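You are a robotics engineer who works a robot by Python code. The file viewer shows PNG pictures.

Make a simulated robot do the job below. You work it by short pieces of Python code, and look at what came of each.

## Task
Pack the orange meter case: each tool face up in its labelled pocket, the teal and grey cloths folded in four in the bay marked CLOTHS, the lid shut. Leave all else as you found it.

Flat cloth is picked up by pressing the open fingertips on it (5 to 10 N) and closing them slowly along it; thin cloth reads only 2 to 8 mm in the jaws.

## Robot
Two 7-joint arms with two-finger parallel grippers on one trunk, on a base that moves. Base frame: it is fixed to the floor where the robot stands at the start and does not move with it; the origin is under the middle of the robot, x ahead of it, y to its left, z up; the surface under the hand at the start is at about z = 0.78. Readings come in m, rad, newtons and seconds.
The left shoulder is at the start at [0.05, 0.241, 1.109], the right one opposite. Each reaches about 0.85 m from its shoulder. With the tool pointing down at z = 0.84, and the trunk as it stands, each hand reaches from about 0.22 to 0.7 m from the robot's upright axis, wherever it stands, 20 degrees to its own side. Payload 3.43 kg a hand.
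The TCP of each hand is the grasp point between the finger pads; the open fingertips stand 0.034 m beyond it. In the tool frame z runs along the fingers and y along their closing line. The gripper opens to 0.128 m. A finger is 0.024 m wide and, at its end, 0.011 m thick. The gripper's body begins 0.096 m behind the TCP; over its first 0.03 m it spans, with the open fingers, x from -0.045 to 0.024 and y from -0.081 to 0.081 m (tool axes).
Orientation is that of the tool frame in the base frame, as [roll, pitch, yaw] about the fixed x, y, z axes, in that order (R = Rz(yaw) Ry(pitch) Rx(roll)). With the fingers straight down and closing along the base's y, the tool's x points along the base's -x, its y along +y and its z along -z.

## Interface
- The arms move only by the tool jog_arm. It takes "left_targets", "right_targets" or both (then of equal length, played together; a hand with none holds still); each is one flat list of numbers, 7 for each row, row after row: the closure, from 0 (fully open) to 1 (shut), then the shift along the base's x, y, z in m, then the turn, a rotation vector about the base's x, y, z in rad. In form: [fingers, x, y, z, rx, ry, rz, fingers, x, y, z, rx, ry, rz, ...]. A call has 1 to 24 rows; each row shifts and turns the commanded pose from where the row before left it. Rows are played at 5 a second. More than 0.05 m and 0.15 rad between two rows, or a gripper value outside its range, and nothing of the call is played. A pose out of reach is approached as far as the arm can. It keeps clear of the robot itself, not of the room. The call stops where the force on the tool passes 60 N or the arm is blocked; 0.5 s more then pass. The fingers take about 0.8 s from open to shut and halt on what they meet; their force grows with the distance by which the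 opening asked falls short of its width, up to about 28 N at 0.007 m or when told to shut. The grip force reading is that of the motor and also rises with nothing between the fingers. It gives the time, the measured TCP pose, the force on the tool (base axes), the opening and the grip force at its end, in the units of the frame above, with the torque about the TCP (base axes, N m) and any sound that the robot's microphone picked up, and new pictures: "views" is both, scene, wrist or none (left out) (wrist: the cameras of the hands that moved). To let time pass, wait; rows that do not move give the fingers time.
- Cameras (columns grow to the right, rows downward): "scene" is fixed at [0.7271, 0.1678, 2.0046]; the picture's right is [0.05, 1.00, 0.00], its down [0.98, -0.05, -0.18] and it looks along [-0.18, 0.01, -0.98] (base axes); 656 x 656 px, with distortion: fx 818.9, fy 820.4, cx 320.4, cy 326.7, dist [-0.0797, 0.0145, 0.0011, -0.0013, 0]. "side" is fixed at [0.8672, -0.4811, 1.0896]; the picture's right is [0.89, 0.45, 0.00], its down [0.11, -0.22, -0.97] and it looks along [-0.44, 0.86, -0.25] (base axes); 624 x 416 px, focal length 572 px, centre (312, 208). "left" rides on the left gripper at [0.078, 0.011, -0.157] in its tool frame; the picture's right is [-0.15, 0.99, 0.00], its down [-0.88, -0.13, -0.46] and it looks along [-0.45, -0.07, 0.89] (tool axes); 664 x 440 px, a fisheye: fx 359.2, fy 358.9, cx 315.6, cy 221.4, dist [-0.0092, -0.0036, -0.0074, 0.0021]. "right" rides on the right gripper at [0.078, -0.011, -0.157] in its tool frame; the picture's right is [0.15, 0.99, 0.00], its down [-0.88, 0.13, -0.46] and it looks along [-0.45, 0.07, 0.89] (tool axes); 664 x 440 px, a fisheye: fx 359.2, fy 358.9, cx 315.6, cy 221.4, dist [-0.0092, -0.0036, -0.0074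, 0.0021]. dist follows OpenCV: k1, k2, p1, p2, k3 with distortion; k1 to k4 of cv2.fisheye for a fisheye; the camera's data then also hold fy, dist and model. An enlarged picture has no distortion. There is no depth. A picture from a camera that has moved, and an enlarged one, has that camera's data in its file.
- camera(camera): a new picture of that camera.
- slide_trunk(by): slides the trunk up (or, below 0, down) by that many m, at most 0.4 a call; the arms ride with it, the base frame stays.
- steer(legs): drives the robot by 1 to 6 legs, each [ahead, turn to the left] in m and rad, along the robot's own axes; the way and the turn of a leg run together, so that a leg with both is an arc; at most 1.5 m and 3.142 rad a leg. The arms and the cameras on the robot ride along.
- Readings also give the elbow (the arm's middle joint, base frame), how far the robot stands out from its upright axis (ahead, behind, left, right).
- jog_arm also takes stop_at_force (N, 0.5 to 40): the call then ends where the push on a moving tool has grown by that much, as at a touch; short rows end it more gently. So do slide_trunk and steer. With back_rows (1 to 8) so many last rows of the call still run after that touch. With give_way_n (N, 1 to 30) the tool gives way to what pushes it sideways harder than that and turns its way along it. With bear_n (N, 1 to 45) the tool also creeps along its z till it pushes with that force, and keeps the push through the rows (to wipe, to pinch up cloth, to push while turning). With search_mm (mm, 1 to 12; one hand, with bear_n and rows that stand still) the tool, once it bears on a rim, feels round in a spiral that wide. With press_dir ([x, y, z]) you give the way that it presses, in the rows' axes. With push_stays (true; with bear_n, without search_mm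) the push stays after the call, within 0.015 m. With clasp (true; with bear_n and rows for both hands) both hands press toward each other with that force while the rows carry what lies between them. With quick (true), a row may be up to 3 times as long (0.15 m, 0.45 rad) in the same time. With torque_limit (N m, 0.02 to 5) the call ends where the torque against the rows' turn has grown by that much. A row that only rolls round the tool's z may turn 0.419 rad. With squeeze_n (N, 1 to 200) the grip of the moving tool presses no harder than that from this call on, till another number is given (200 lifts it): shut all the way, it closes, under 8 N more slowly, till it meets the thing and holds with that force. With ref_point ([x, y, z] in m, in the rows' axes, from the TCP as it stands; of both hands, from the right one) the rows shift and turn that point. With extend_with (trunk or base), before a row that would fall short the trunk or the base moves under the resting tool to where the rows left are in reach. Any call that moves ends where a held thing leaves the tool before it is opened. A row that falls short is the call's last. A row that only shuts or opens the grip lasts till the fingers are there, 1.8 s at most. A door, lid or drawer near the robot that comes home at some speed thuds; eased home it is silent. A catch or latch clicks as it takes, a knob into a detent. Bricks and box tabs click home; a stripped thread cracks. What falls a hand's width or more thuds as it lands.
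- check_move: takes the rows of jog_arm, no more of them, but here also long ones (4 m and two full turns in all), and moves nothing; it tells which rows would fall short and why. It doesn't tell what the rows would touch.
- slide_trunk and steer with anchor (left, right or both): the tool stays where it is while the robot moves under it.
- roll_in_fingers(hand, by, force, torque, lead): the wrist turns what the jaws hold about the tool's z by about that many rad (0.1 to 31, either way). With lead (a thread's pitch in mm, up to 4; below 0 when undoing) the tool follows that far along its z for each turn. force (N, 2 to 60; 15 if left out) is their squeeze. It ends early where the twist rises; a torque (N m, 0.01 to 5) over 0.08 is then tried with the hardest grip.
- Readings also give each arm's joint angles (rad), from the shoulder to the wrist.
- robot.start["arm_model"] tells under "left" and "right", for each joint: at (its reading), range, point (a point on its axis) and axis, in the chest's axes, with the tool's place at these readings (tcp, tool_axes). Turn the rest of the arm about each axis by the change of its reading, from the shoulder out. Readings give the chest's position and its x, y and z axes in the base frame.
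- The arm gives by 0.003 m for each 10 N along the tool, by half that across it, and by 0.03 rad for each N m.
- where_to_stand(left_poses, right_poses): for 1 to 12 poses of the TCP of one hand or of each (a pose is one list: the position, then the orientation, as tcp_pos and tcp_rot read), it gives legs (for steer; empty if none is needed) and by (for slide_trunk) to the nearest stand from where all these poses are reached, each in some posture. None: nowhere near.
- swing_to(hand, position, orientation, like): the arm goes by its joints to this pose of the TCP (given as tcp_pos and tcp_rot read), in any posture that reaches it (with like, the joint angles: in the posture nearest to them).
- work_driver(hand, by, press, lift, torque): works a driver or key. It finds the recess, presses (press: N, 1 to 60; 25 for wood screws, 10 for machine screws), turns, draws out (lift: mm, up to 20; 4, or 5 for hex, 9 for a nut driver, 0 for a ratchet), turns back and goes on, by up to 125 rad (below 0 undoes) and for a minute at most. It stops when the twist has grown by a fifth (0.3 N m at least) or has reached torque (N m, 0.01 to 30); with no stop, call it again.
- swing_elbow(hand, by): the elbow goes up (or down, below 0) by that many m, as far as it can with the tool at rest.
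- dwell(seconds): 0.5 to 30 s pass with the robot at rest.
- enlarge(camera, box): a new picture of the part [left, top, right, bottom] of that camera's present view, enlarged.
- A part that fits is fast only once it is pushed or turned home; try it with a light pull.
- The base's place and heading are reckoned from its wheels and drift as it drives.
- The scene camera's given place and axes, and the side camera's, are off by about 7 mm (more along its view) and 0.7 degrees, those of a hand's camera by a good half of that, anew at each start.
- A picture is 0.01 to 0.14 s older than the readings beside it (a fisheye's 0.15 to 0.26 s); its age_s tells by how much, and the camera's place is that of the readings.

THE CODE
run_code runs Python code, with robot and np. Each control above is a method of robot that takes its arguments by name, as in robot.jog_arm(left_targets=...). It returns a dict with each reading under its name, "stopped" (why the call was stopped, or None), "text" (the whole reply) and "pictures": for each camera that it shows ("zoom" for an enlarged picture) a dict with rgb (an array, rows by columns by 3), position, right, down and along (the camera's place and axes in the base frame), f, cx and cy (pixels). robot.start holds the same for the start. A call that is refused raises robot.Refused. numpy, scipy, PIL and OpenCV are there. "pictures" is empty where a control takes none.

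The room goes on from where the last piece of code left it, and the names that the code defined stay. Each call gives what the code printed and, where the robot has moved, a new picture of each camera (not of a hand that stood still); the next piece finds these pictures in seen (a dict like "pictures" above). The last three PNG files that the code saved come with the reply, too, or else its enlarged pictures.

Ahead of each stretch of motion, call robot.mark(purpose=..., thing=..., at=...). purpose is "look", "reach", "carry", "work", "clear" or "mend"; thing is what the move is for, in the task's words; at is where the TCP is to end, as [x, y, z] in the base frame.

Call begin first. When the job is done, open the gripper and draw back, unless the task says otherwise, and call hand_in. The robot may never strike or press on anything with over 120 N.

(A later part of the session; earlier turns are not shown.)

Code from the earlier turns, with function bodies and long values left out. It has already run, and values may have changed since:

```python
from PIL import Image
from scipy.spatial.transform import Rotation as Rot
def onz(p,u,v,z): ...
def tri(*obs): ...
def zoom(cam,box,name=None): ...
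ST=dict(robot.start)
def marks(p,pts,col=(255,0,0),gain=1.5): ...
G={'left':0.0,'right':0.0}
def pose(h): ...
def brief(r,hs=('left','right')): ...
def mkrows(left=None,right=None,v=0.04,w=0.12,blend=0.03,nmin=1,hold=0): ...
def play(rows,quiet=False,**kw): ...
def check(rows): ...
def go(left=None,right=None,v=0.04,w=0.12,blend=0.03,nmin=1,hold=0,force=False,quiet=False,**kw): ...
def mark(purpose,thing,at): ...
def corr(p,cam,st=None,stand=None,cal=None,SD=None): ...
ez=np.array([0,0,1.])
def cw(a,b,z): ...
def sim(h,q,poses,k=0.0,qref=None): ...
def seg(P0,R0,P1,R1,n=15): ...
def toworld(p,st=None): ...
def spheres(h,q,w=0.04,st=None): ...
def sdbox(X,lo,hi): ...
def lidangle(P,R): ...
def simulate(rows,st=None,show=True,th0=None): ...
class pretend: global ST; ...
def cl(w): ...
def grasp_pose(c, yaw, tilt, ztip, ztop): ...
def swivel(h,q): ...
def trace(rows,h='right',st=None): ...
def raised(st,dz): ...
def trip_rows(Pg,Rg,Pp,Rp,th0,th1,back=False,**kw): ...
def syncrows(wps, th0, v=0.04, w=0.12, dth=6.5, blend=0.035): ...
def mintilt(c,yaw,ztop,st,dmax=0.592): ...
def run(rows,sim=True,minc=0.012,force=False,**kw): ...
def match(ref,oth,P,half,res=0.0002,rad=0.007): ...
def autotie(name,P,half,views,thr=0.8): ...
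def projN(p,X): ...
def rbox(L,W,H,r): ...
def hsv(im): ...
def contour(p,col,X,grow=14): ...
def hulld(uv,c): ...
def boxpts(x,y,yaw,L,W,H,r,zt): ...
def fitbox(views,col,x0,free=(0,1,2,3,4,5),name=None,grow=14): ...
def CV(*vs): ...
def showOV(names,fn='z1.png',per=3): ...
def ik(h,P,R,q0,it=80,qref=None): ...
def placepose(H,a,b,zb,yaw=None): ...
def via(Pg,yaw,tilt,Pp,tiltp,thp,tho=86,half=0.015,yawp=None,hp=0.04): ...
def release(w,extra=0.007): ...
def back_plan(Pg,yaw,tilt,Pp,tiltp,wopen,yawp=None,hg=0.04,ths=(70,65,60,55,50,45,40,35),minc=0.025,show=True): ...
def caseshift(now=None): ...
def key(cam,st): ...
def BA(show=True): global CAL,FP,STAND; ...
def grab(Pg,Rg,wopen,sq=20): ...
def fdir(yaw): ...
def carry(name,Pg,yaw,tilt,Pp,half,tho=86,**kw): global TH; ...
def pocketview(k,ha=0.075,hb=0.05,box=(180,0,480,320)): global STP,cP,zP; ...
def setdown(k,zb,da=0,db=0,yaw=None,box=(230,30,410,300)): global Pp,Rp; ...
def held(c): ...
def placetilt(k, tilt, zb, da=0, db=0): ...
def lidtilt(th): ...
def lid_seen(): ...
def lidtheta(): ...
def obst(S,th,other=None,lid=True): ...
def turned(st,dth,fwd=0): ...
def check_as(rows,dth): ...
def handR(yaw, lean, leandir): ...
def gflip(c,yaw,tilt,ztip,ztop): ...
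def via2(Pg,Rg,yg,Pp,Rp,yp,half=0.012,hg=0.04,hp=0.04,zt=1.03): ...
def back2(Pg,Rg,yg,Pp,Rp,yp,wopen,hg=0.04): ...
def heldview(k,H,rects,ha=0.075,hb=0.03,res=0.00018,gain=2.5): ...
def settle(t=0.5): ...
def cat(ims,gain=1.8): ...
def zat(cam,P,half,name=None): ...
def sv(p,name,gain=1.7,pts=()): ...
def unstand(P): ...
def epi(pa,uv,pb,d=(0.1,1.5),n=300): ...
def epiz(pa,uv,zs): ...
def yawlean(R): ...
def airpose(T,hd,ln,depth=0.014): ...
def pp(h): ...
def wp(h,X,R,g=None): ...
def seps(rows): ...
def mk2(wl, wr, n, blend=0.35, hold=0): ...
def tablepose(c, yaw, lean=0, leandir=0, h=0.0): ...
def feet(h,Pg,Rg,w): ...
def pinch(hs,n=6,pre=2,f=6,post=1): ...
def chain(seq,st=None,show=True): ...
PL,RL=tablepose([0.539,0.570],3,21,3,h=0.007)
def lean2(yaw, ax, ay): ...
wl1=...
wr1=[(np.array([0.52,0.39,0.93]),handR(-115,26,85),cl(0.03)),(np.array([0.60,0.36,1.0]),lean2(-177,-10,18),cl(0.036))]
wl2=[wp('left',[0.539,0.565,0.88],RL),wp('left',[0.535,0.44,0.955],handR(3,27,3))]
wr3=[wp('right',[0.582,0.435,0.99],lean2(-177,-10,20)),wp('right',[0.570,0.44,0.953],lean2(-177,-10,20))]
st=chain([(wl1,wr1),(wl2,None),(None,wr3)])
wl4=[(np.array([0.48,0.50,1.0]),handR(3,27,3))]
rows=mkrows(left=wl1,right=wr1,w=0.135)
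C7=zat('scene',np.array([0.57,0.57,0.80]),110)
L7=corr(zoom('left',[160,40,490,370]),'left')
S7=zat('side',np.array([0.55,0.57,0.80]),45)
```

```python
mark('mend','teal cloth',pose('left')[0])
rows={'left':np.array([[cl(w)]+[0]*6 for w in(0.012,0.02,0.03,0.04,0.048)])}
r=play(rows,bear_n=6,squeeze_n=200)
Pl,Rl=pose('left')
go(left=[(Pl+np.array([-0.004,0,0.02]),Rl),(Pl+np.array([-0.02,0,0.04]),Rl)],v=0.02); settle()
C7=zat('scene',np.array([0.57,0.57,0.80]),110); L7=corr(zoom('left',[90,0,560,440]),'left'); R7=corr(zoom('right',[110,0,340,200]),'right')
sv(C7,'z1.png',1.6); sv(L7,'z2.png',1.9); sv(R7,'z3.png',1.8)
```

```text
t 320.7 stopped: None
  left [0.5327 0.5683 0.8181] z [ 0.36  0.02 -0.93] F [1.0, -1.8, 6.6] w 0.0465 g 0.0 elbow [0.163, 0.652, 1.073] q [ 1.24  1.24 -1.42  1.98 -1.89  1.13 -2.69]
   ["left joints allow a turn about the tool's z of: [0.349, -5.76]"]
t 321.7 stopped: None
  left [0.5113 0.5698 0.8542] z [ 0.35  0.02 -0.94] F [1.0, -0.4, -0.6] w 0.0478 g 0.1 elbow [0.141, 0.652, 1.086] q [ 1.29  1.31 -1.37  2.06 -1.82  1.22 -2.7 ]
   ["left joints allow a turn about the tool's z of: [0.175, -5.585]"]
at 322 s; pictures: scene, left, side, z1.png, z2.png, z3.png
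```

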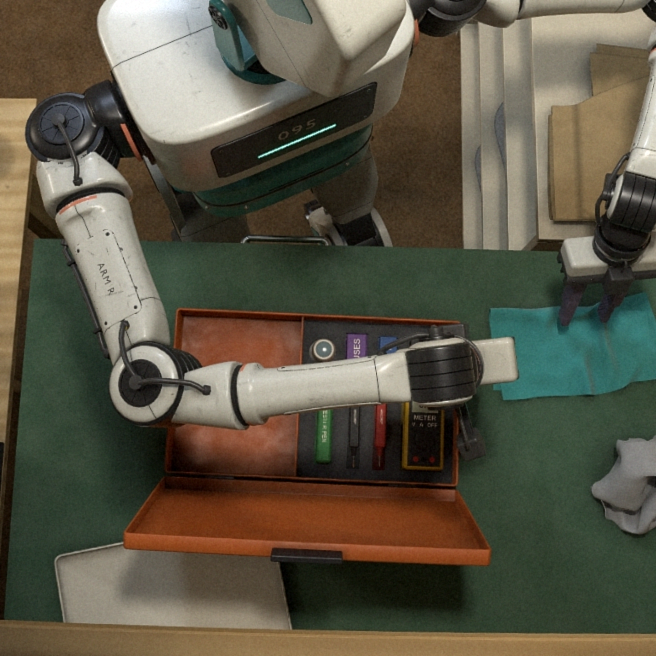

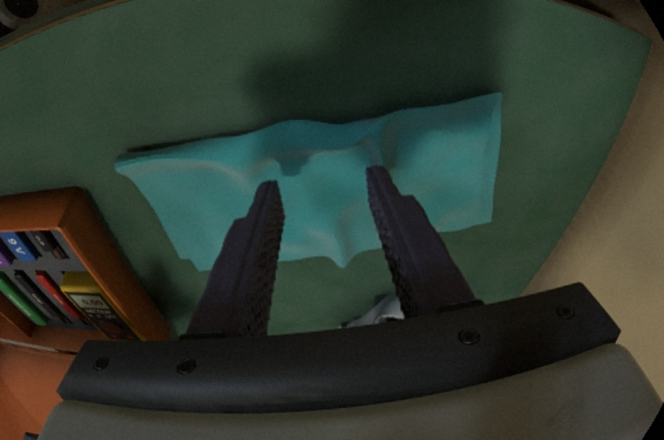

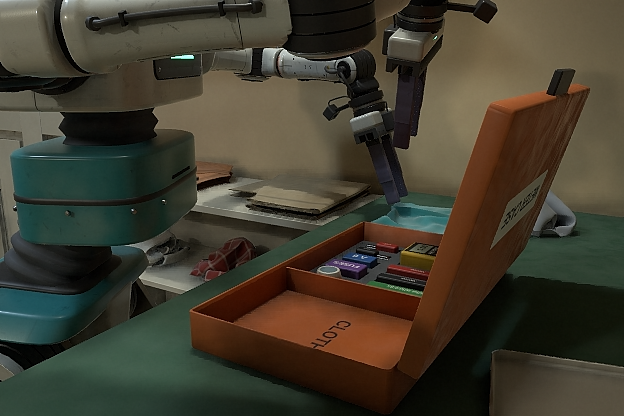

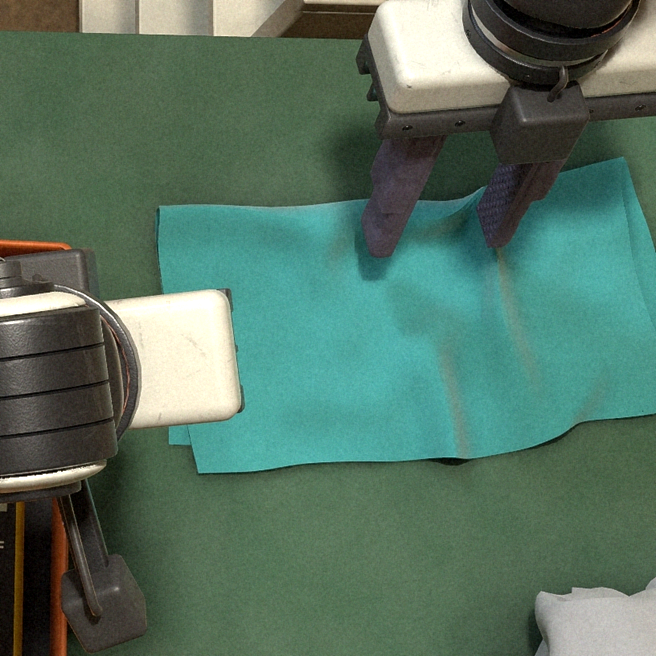

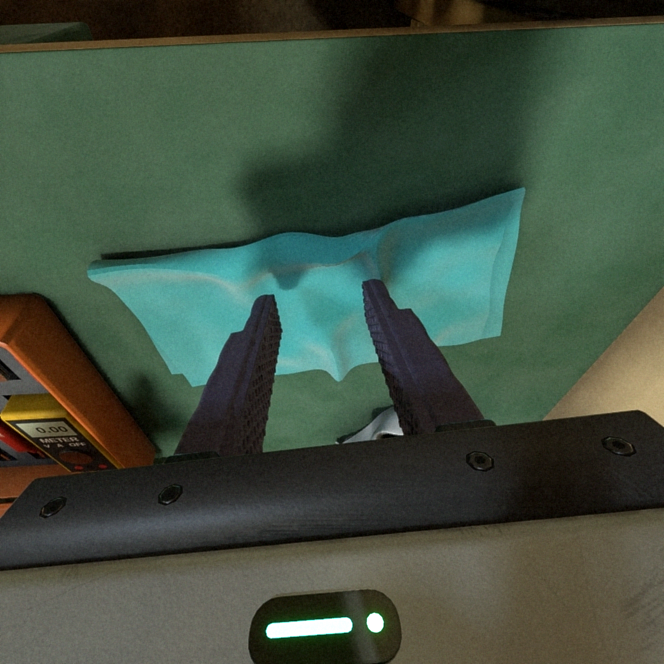

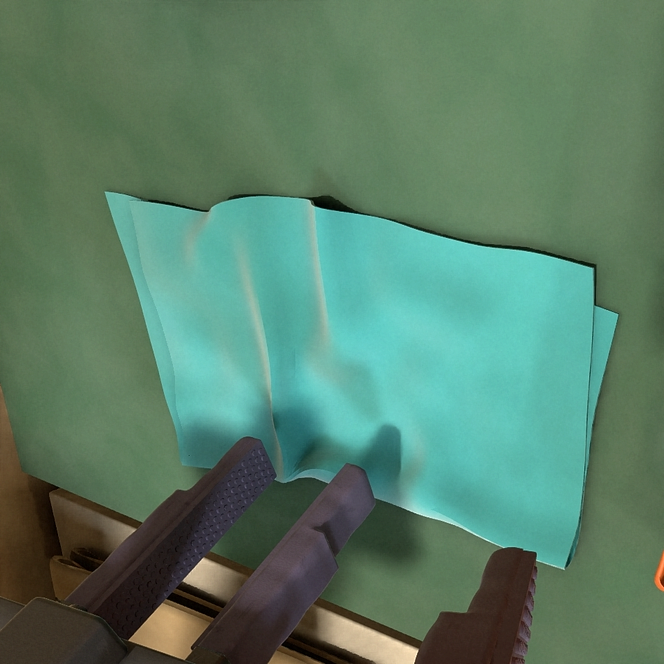

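```python
print('spine scene',np.round([onz(C7,*uv,0.793) for uv in((159,207),(260,207),(340,200),(430,200),(465,196),(560,170),(624,157))],3))
print('ends',tri((C7,159,207),(R7,567,569),(L7,88,268)),tri((C7,624,157),(R7,182,465),(L7,523,188)))
print('low hem',onz(R7,618,314,0.783).round(4),onz(R7,105,191,0.783).round(4),'top hem',onz(R7,595,267,0.787).round(4),onz(R7,130,202,0.786).round(4))
L8=corr(zoom('left',[240,80,420,220]),'left'); sv(L8,'z1.png',2.6)
S8=zat('side',np.array([0.51,0.57,0.80]),26); sv(S8,'z2.png',1.8)
```

```text
spine scene [[0.5   0.44  0.793]
 [0.502 0.493 0.793]
 [0.5   0.535 0.793]
 [0.501 0.582 0.793]
 [0.5   0.6   0.793]
 [0.488 0.652 0.793]
 [0.482 0.686 0.793]]
ends (array([0.4995, 0.4386, 0.7958]), [0.001, 0.0002, 0.0012]) (array([0.4821, 0.686 , 0.7912]), [0.0007, 0.0002, 0.0008])
low hem [0.6222 0.4381 0.783 ] [0.6162 0.7152 0.783 ] top hem [0.6387 0.4503 0.787 ] [0.615  0.6971 0.786 ]
at 322 s; pictures: z1.png, z2.png
```

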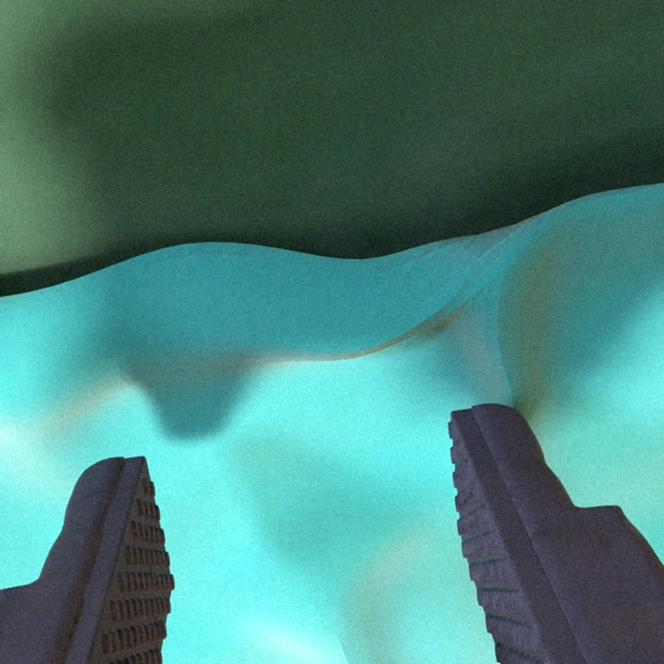

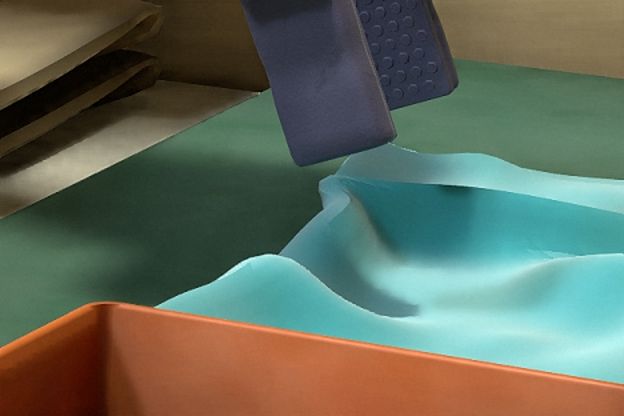

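```python
PL,RL=tablepose([0.5135,0.5635],4,21,4,h=0.007)
wl=[(PL+np.array([0.010,0,0.03]),RL,cl(0.094)),(PL,RL,cl(0.094))]
rows=mkrows(left=wl,v=0.012,blend=0.004); rows['left'][:,0]=cl(0.094)
mark('reach','teal cloth',PL)
r=run(rows,minc=0.015)
mark('work','teal cloth',PL)
r=pinch(['left'],n=8,f=7)
C7=zat('scene',np.array([0.57,0.57,0.80]),110); L7=corr(zoom('left',[160,40,490,370]),'left'); S7=zat('side',np.array([0.55,0.57,0.81]),45); R7=corr(zoom('right',[110,0,340,200]),'right')
sv(C7,'z1.png',1.6); sv(L7,'z2.png',2.2); Image.fromarray(cat([marks(R7,[],gain=1.7),marks(S7,[],gain=1.8)])).save('z3.png')
```

```text
rows 5 ikerr 0.0 margin {'left': np.float64(0.33)} {} elbowR [ 0.634 -0.     1.136] elbowL [0.136 0.652 1.088]
t 323.7 stopped: None
  left [0.5033 0.5622 0.8242] z [ 0.36  0.02 -0.93] F [1.2, 0.2, 1.9] w 0.094 g 0.0 elbow [0.135, 0.651, 1.08] q [ 1.22  1.33 -1.4   2.1  -1.9   1.13 -2.63]
   ["left joints allow a turn about the tool's z of: [0.349, -5.585]"]
t 329.0 stopped: None
  left [0.5072 0.5644 0.8188] z [ 0.37  0.03 -0.93] F [-1.5, 1.9, 9.3] w 0.01 g 25.9 elbow [0.138, 0.651, 1.077] q [ 1.21  1.32 -1.41  2.08 -1.93  1.12 -2.63]
   ["left joints allow a turn about the tool's z of: [0.349, -5.585]"]
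at 329 s; pictures: scene, left, side, z1.png, z2.png, z3.png
```

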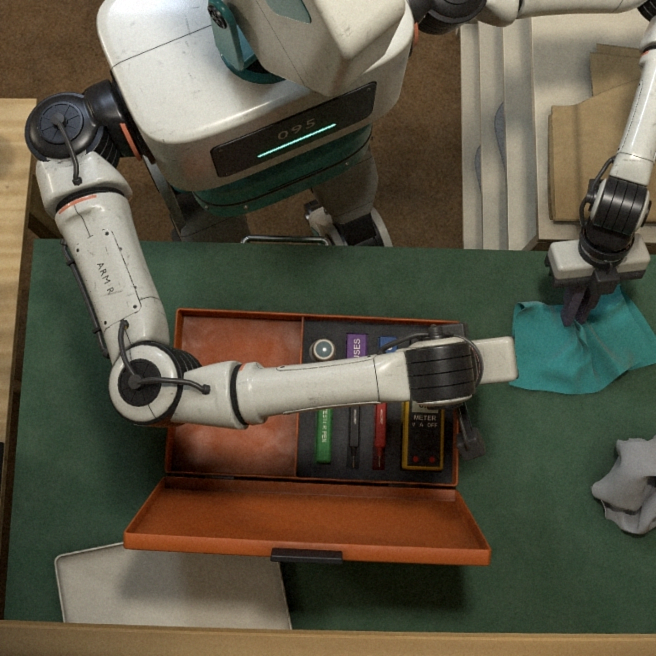

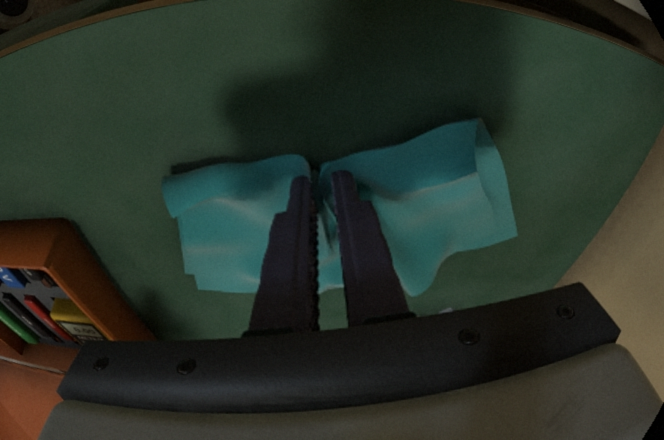

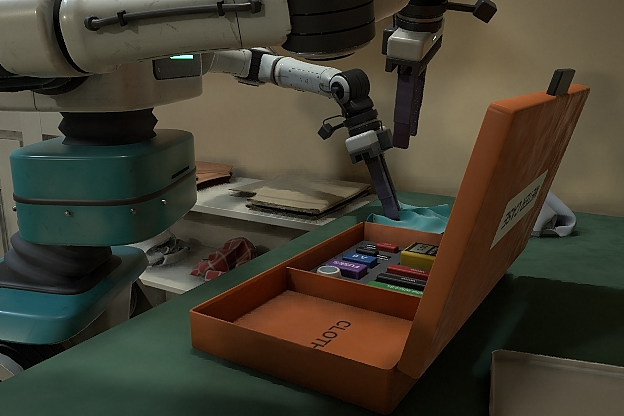

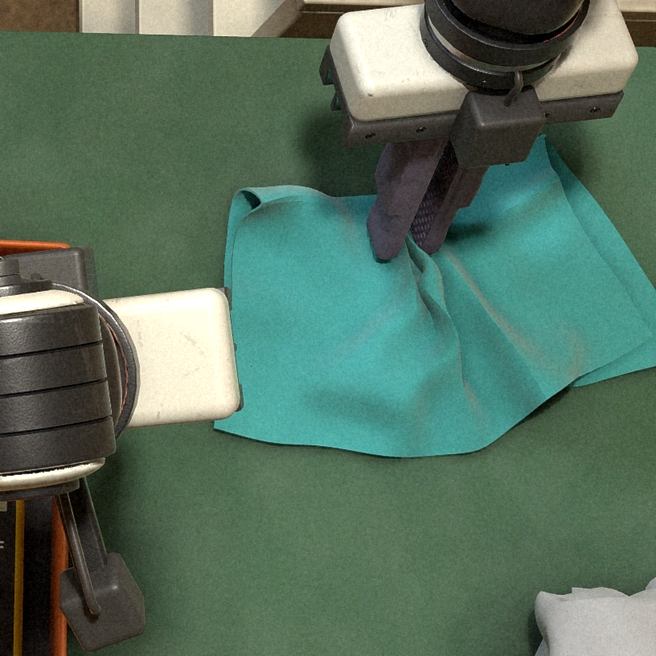

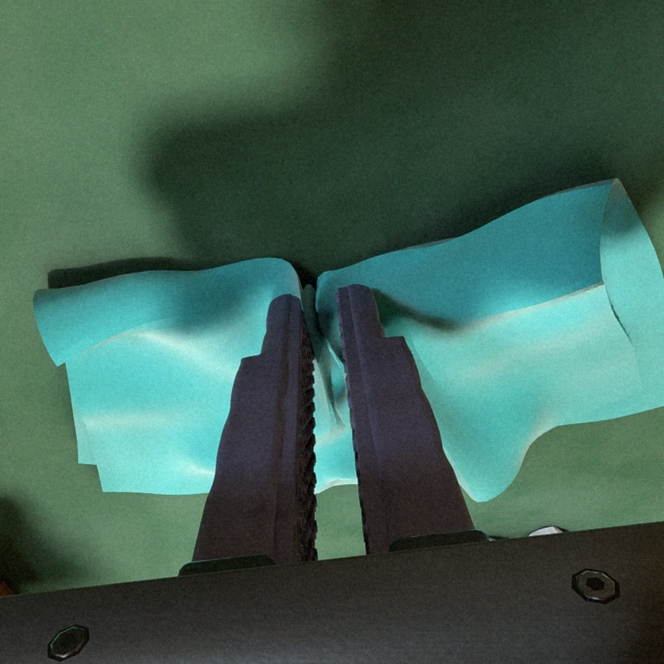

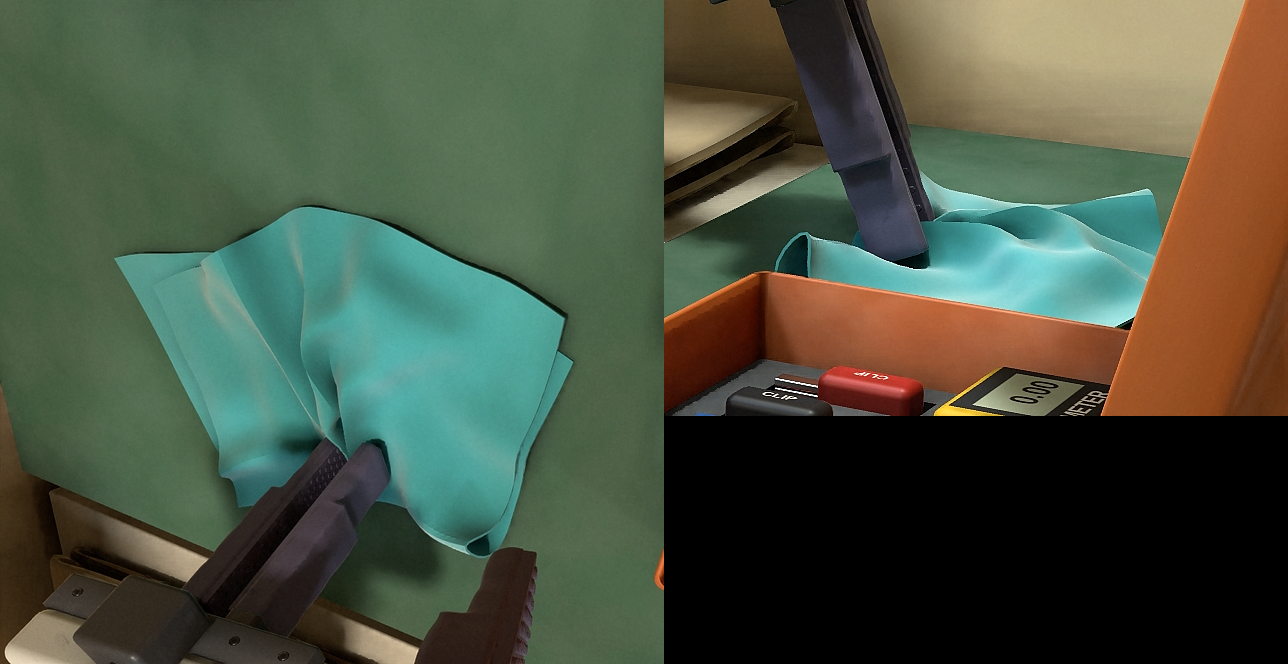

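```python
mark('mend','teal cloth',pose('left')[0])
rows={'left':np.array([[cl(w)]+[0]*6 for w in(0.025,0.045,0.065,0.085,0.104)])}
r=play(rows,bear_n=6,squeeze_n=200)
Pl,Rl=pose('left')
wl=[(Pl+np.array([-0.002,0,0.035]),Rl,cl(0.10)),(np.array([0.495,0.62,0.885]),handR(50,18,40),cl(0.05)),(np.array([0.493,0.655,0.875]),handR(95,16,95),cl(0.04))]
wr=[(np.array([0.55,0.39,0.95]),handR(-135,22,105),cl(0.04)),(np.array([0.505,0.44,0.88]),handR(-90,24,90),cl(0.04))]
rows=mkrows(left=wl,right=wr,w=0.135)
r=run(rows,minc=0.015); settle()
C7=zat('scene',np.array([0.57,0.57,0.80]),110); L7=corr(zoom('left',[130,0,470,340]),'left'); R7=corr(zoom('right',[200,0,540,340]),'right')
sv(C7,'z1.png',1.6); sv(L7,'z2.png',1.9); sv(R7,'z3.png',1.8)
```

```text
t 331.2 stopped: None
  left [0.5074 0.5614 0.8182] z [ 0.36  0.03 -0.93] F [0.2, 0.0, 7.1] w 0.1035 g 0.0 elbow [0.14, 0.651, 1.076] q [ 1.21  1.31 -1.41  2.08 -1.93  1.12 -2.62]
   ["left joints allow a turn about the tool's z of: [0.349, -5.585]"]
rows 15 ikerr 0.0 margin {'left': np.float64(0.31), 'right': np.float64(0.28)} {'Rarm': (0.048, 'cam', 14, 105)} elbowR [0.604 0.063 1.092] elbowL [0.204 0.65  1.093]
t 334.8 stopped: None
  left [0.4925 0.6564 0.8717] z [-0.02  0.27 -0.96] F [-0.1, 0.5, 0.7] w 0.0403 g 0.0 elbow [0.202, 0.65, 1.08] q [ 1.35  1.12 -1.32  1.77 -1.92  1.72 -1.25]
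  right [0.5052 0.4401 0.879 ] z [ 0.    0.41 -0.91] F [-1.8, -0.3, 0.0] w 0.0385 g 0.1 elbow [0.606, 0.061, 1.092] q [ 1.52 -0.11 -1.56  1.48 -1.8   1.2   0.45]
   ["left joints allow a turn about the tool's z of: [1.745, -4.363]", "right joints allow a turn about the tool's z of: [2.793, -3.491]"]
at 335 s; pictures: scene, right, left, side, z1.png, z2.png, z3.png
```

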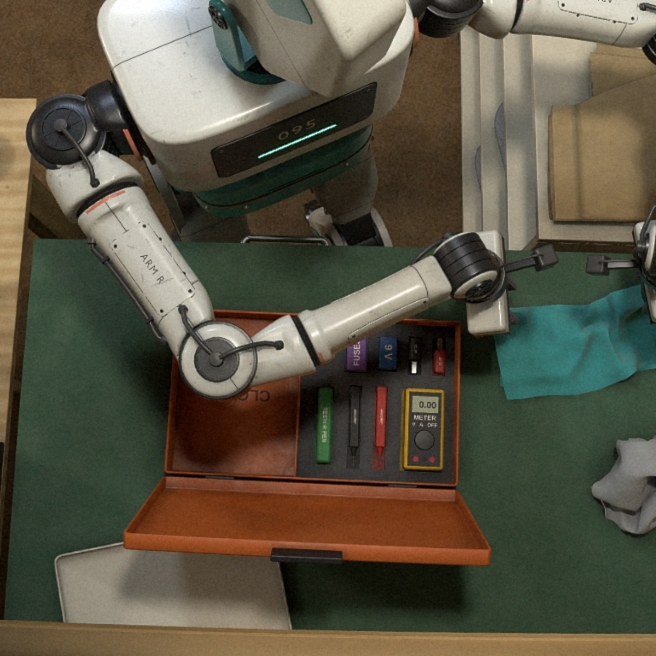

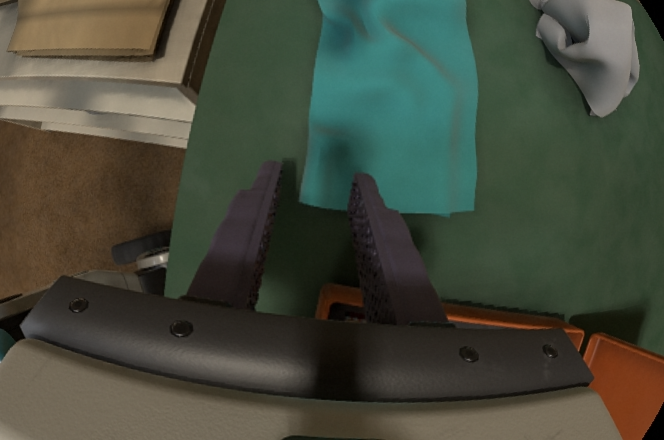

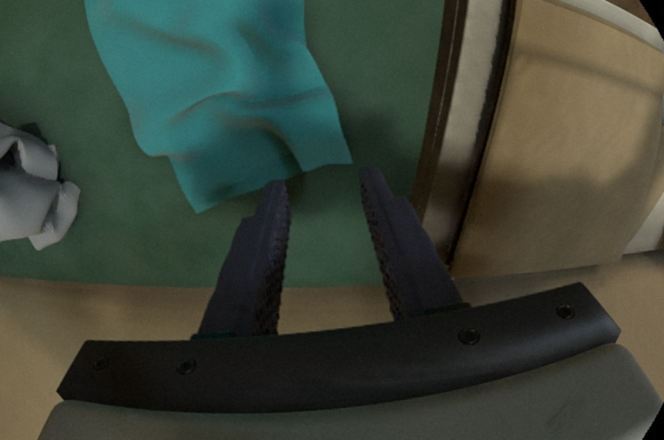

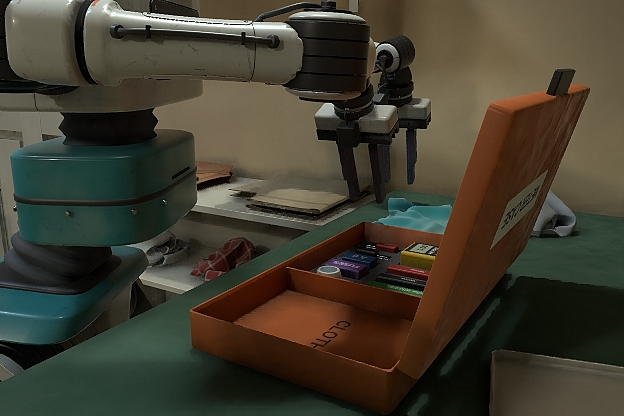

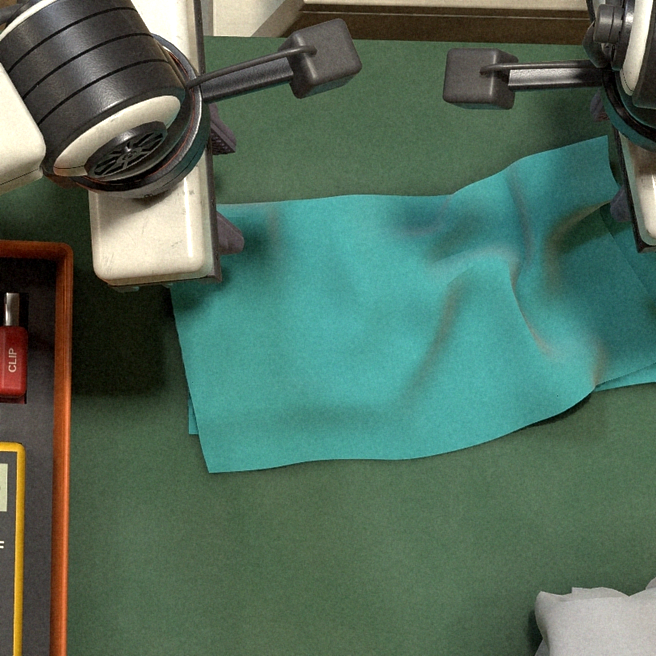

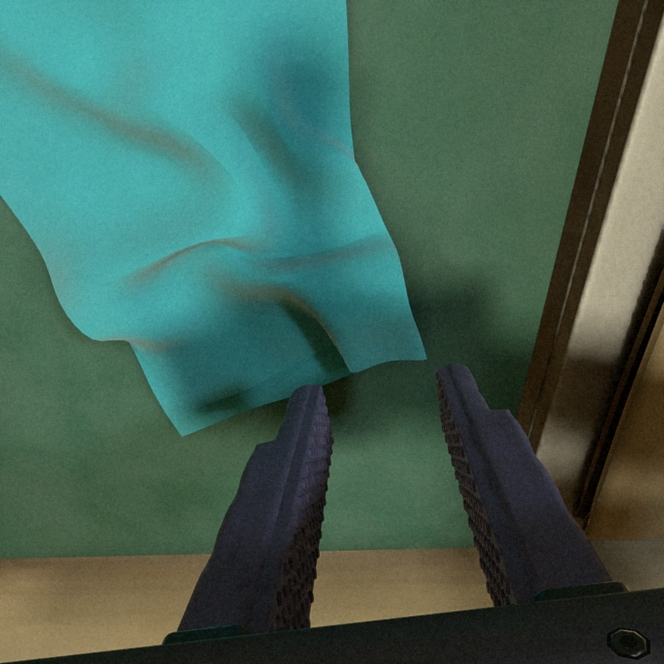

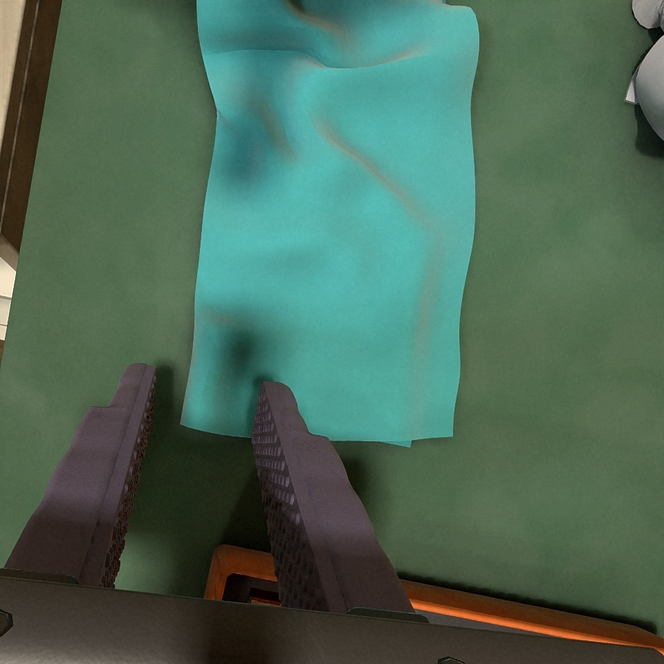

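```python
brief({})
print('L spine end',tri((C7,607,136),(L7,427,359)))
print('L spine pts',[onz(C7,*uv,0.792).round(4) for uv in((560,148),(520,160),(450,194))])
print('R spine end',[onz(R7,181,427,z).round(4) for z in(0.785,0.795)],[onz(R7,192,330,z).round(4) for z in(0.785,0.795)],onz(C7,240,204,0.792).round(4))
print('R hem top',tri((C7,208,472),(R7,453,437)),'low',tri((C7,189,434),(R7,411,446)))
print('L hem low',onz(L7,183,436,0.783).round(4),'L top edge',onz(L7,350,370,0.79).round(4),onz(L7,240,392,0.787).round(4))
L8=corr(zoom('left',[170,110,370,230]),'left'); sv(L8,'z1.png',2.8)
R8=corr(zoom('right',[270,130,390,250]),'right'); sv(R8,'z2.png',2.0)
S8=zat('side',np.array([0.50,0.57,0.80]),36); sv(S8,'z3.png',1.8)
```

```text
t None stopped: None
  left [0.4924 0.6565 0.8716] z [-0.02  0.27 -0.96] F [-0.5, 0.5, 0.4] w 0.0403 g 0.0 elbow [0.202, 0.65, 1.08] q [ 1.35  1.12 -1.32  1.77 -1.92  1.72 -1.25]
  right [0.5051 0.4403 0.8792] z [ 0.    0.41 -0.91] F [-1.7, -0.6, 0.0] w 0.0385 g 0.0 elbow [0.605, 0.061, 1.092] q [ 1.52 -0.12 -1.56  1.48 -1.8   1.2   0.45]
   ['']
L spine end (array([0.4684, 0.6826, 0.7835]), [0.0005, 0.0005])
L spine pts [array([0.4761, 0.6533, 0.792 ]), array([0.4817, 0.6316, 0.792 ]), array([0.4985, 0.593 , 0.792 ])]
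R spine end [array([0.4964, 0.4437, 0.785 ]), array([0.4963, 0.4439, 0.795 ])] [array([0.4961, 0.4924, 0.785 ]), array([0.4959, 0.4907, 0.795 ])] [0.4995 0.4826 0.792 ]
R hem top (array([0.6377, 0.4562, 0.7845]), [0.0004, 0.0004]) low (array([0.6175, 0.4488, 0.7815]), [0.0003, 0.0003])
L hem low [0.5939 0.7203 0.783 ] L top edge [0.504  0.6817 0.79  ] [0.5574 0.692  0.787 ]
at 335 s; pictures: z1.png, z2.png, z3.png
```

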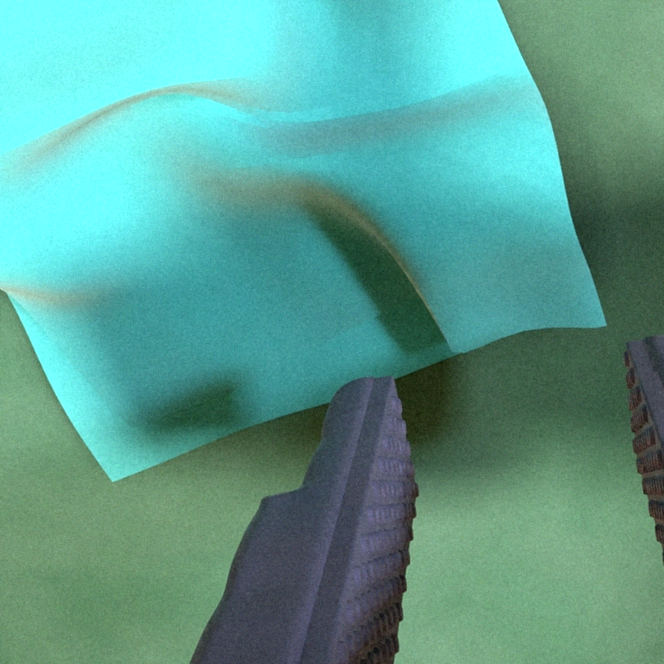

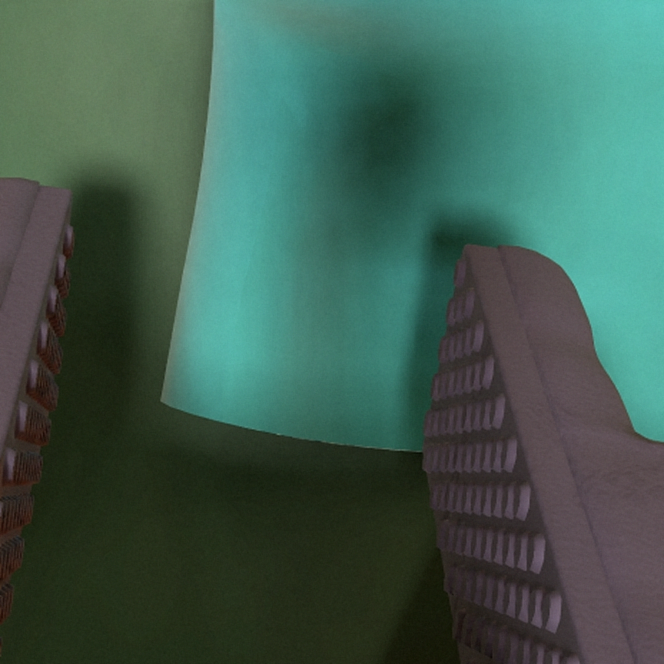

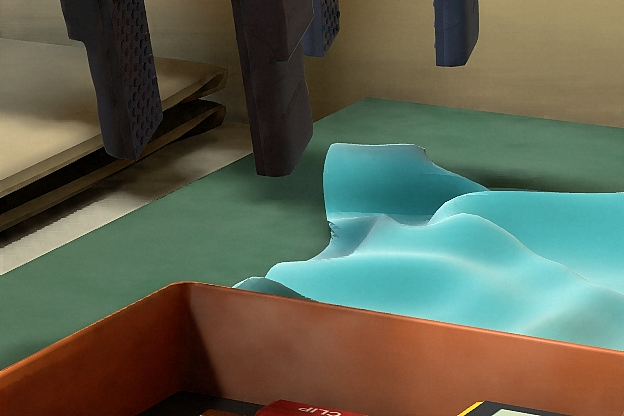

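```python
def pinch(hs,n=6,pre=2,f=6,post=1,shift=None):
    hs=[hs] if isinstance(hs,str) else hs; rows={}
    for h in hs:
        g0=G[h]; s=list(np.array((shift or {}).get(h,[0,0,0]),float)/n)
        rows[h]=np.array([[g0]+[0]*6]*pre+[[g0+(1-g0)*(i+1)/n]+s+[0]*3 for i in range(n)]+[[1]+[0]*6]*post,float)
    return play(rows,bear_n=f,squeeze_n=200)
u15=np.array([np.cos(np.radians(15)),np.sin(np.radians(15)),0])
PR,RR=tablepose([0.509,0.468],-90,20,90,h=0.006); PL,RL=tablepose([0.4904,0.6654],105,15,105,h=0.006)
rows=mk2([(PL+ez*0.028,RL,cl(0.046)),(PL,RL,cl(0.046))],[(PR+ez*0.028,RR,cl(0.035)),(PR,RR,cl(0.035))],5)
mark('reach','teal cloth',PL)
r=run(rows,minc=0.015)
mark('work','teal cloth',PL)
r=pinch(['left','right'],n=5,f=6,shift={'left':u15*0.008,'right':[-0.014,0,0]})
C7=zat('scene',np.array([0.57,0.57,0.80]),110); L7=corr(zoom('left',[200,60,440,300]),'left'); R7=corr(zoom('right',[220,60,460,300]),'right')
sv(C7,'z1.png',1.6); sv(L7,'z2.png',2.2); sv(R7,'z3.png',1.9)
```

```text
rows 5 ikerr 0.0 margin {'left': np.float64(0.3), 'right': np.float64(0.17)} {'Rarm': (0.026, 'cam', 3, 105)} elbowR [0.582 0.09  1.066] elbowL [0.212 0.648 1.075]
t 336.8 stopped: None
  left [0.492  0.6584 0.823 ] z [-0.06  0.25 -0.97] F [0.4, 0.2, 1.3] w 0.0462 g 0.0 elbow [0.211, 0.647, 1.063] q [ 1.26  1.08 -1.35  1.7  -1.96  1.66 -1.09]
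  right [0.509  0.4579 0.8233] z [ 0.    0.34 -0.94] F [-1.4, 0.4, 0.3] w 0.0355 g 0.0 elbow [0.584, 0.087, 1.068] q [ 1.44 -0.22 -1.63  1.28 -1.8   1.17  0.34]
   ["left joints allow a turn about the tool's z of: [1.92, -4.189]", "right joints allow a turn about the tool's z of: [2.793, -3.316]"]
t 338.5 stopped: None
  left [0.4982 0.6603 0.8214] z [-0.07  0.25 -0.97] F [-3.7, -1.1, 6.9] w 0.005 g 20.7 elbow [0.217, 0.645, 1.061] q [ 1.26  1.06 -1.35  1.66 -1.96  1.66 -1.1 ]
  right [0.4969 0.4603 0.8186] z [ 0.01  0.35 -0.94] F [4.5, -1.1, 8.1] w 0.0025 g 27.8 elbow [0.58, 0.092, 1.066] q [ 1.43 -0.24 -1.65  1.29 -1.83  1.17  0.38]
   ["left joints allow a turn about the tool's z of: [1.92, -4.189]", "right joints allow a turn about the tool's z of: [2.618, -3.316]"]
at 339 s; pictures: scene, right, left, side, z1.png, z2.png, z3.png
```

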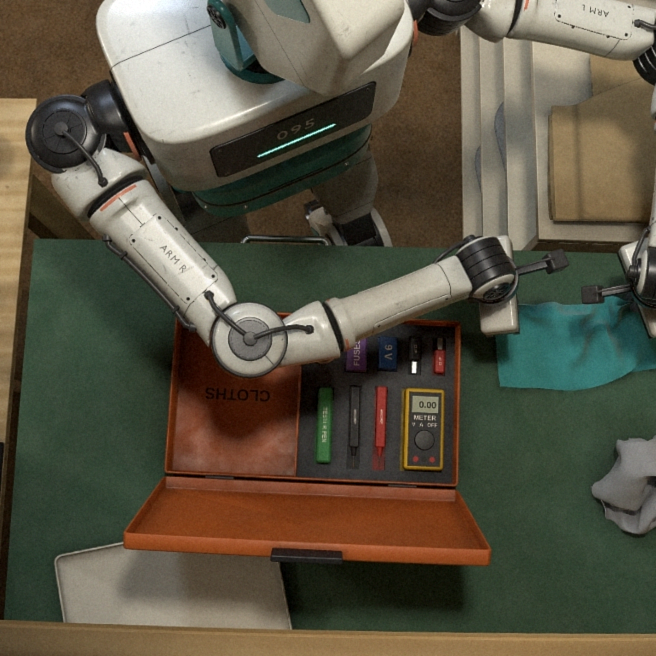

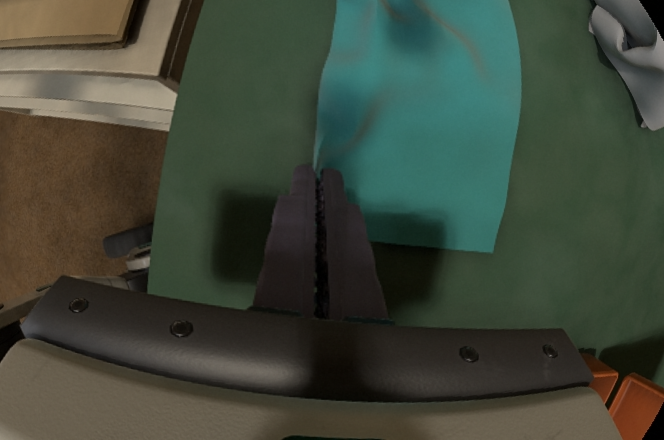

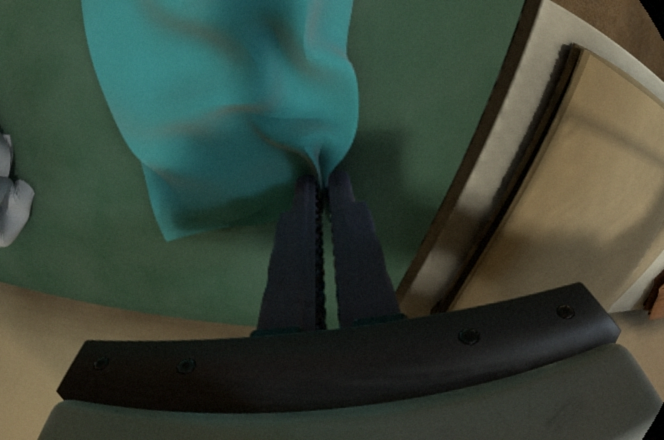

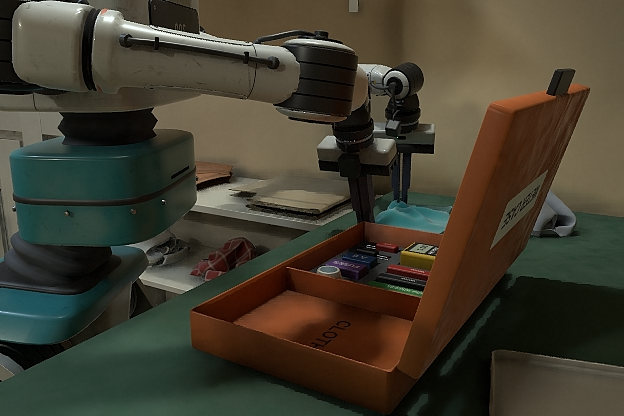

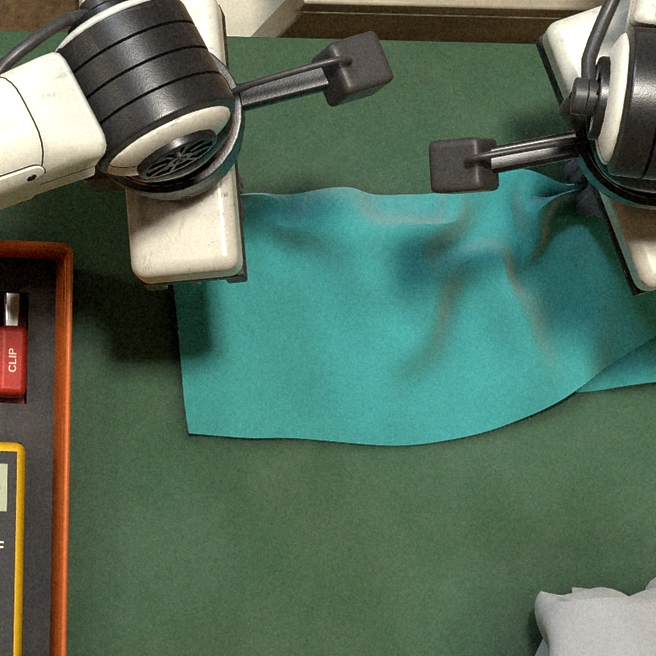

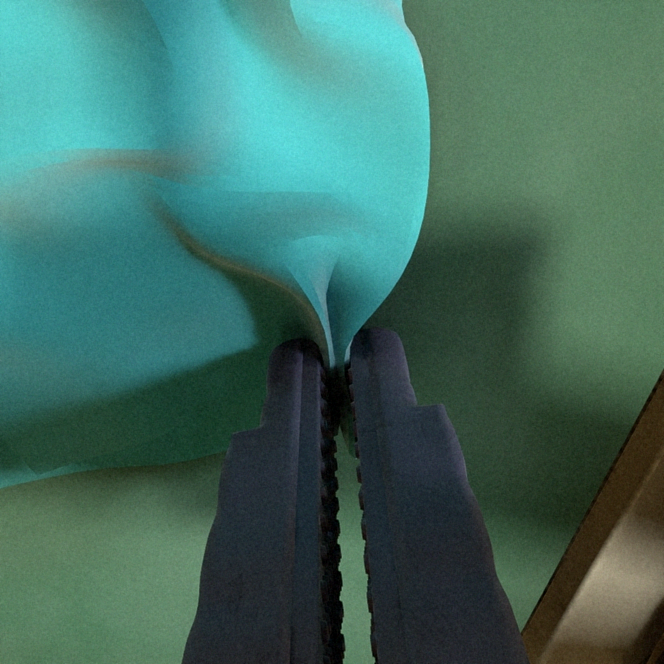

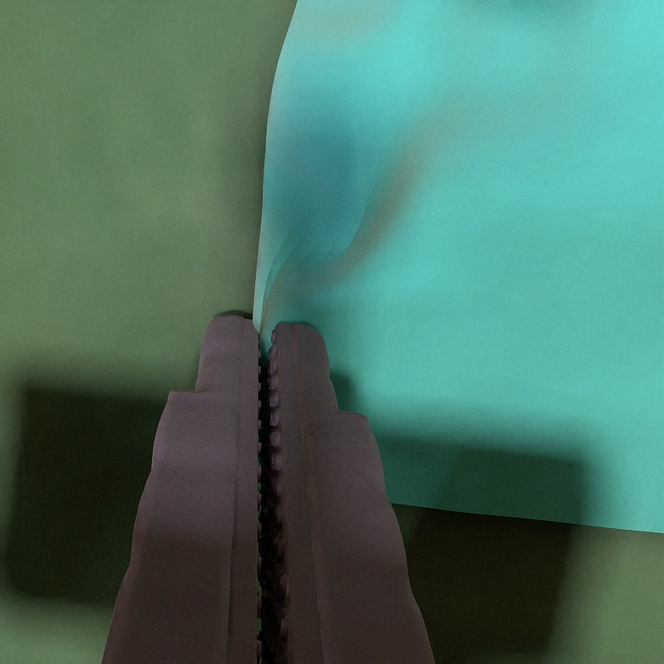

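```python
def pairwps(specs):
    wl_,wr_=[],[]
    for c,ang,sep,Rl_,Rr_ in specs:
        d=np.array([np.cos(np.radians(ang)),np.sin(np.radians(ang)),0])*sep/2
        wl_.append(wp('left',np.array(c)+d,Rl_)); wr_.append(wp('right',np.array(c)-d,Rr_))
    return wl_,wr_
print(pp('left'),pp('right'))
sp=[([0.505,0.565,0.86],93,0.214,handR(102,12,100),handR(-88,25,90)),
    ([0.53,0.555,0.925],115,0.222,handR(118,8,115),handR(-66,31,95)),
    ([0.555,0.555,0.93],148,0.222,handR(149,5,150),handR(-33,39,93)),
    ([0.567,0.56,0.93],180,0.222,handR(180,3,180),handR(0,44,90))]
wl,wr=pairwps(sp); rows=mk2(wl,wr,18); print(seps(rows),np.linalg.norm(rows['right'][:,4:],axis=1).max()); st,w=simulate(rows); print(check(rows)); trace(rows,'right')
```

```text
[0.4965 0.6669 0.7963] [0.4972 0.4693 0.7942]
[0.202 0.208 0.213 0.213 0.216 0.219 0.218 0.214 0.213 0.214 0.218 0.219
 0.216 0.214 0.214 0.216 0.22  0.222] 0.10939512756943069
rows 18 ikerr 0.0 margin {'left': np.float64(0.21), 'right': np.float64(0.13)} {'Rarm': (0.037, 'cam', 0, 105)} elbowR [0.577 0.098 1.096] elbowL [0.18  0.643 1.182]
every row is in reach
0 [0.5  0.46 0.83] [ 1.45 -0.22 -1.62  1.32 -1.83  1.17  0.38] -3 [0.58 0.09 1.07]
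2 [0.52 0.45 0.89] [ 1.52 -0.11 -1.54  1.44 -1.79  1.18  0.32] -4 [0.61 0.06 1.09]
4 [0.55 0.44 0.93] [ 1.55 -0.03 -1.48  1.42 -1.71  1.17 -0.01] -5 [0.62 0.04 1.1 ]
6 [0.59 0.45 0.95] [ 1.56  0.01 -1.43  1.35 -1.66  1.15 -0.34] -7 [0.62 0.03 1.11]
8 [0.61 0.46 0.95] [ 1.55 -0.   -1.42  1.26 -1.65  1.09 -0.64] -8 [0.62 0.03 1.1 ]
10 [0.64 0.47 0.95] [ 1.52 -0.02 -1.4   1.15 -1.63  1.05 -0.96] -10 [0.62 0.04 1.1 ]
12 [0.66 0.49 0.95] [ 1.51 -0.08 -1.39  1.02 -1.62  1.01 -1.26] -11 [0.61 0.05 1.09]
14 [0.67 0.52 0.95] [ 1.51 -0.16 -1.37  0.87 -1.6   0.97 -1.55] -12 [0.6  0.07 1.09]
16 [0.68 0.54 0.95] [ 1.51 -0.24 -1.36  0.7  -1.56  0.94 -1.85] -13 [0.58 0.09 1.09]
17 [0.68 0.54 0.95] [ 1.51 -0.27 -1.37  0.66 -1.54  0.93 -1.92] -13 [0.58 0.1  1.1 ]
at 339 s; pictures: scene, side
```

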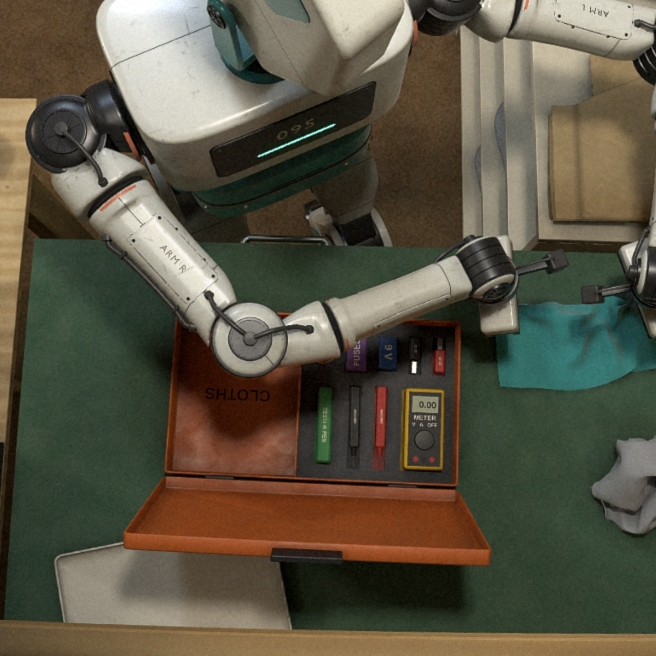

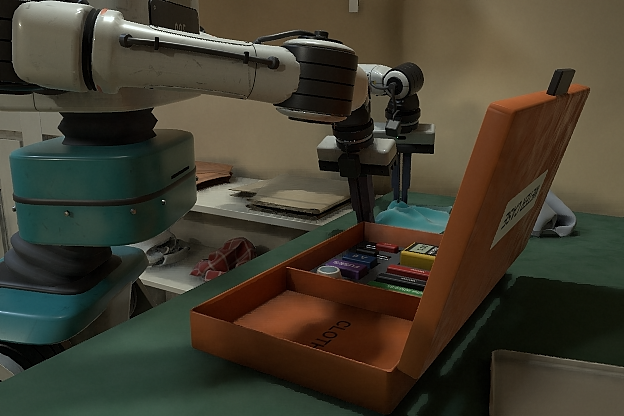

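```python
mark('mend','teal cloth',wl[-1][0])
r=run(rows,minc=0.015); settle(0.5)
c=np.array([0.565,0.56,0.86])
S7=zat('side',c,70); C7=zat('scene',c,110); R7=corr(zoom('right',[100,0,560,300]),'right')
sv(S7,'z1.png',2.4); sv(C7,'z2.png',1.6); sv(R7,'z3.png',1.9)
```

```text
rows 18 ikerr 0.0 margin {'left': np.float64(0.21), 'right': np.float64(0.13)} {'Rarm': (0.037, 'cam', 0, 105)} elbowR [0.577 0.098 1.096] elbowL [0.18  0.643 1.182]
t 342.6 stopped: None
  left [0.4579 0.5617 0.9526] z [-0.05 -0.01 -1.  ] F [-0.5, 3.3, 0.6] w 0.004 g 17.1 elbow [0.197, 0.652, 1.102] q [ 1.48  1.14 -1.2   1.9  -1.48  1.91  0.39]
  right [0.6753 0.5431 0.9448] z [ 0.    0.69 -0.73] F [-1.7, -2.0, 0.1] w 0.0025 g 27.8 elbow [0.579, 0.097, 1.092] q [ 1.5  -0.26 -1.36  0.69 -1.57  0.94 -1.89]
   ["left joints allow a turn about the tool's z of: [3.316, -2.618]", "right joints allow a turn about the tool's z of: [4.887, -1.047]"]
at 343 s; pictures: scene, right, left, side, z1.png, z2.png, z3.png
```

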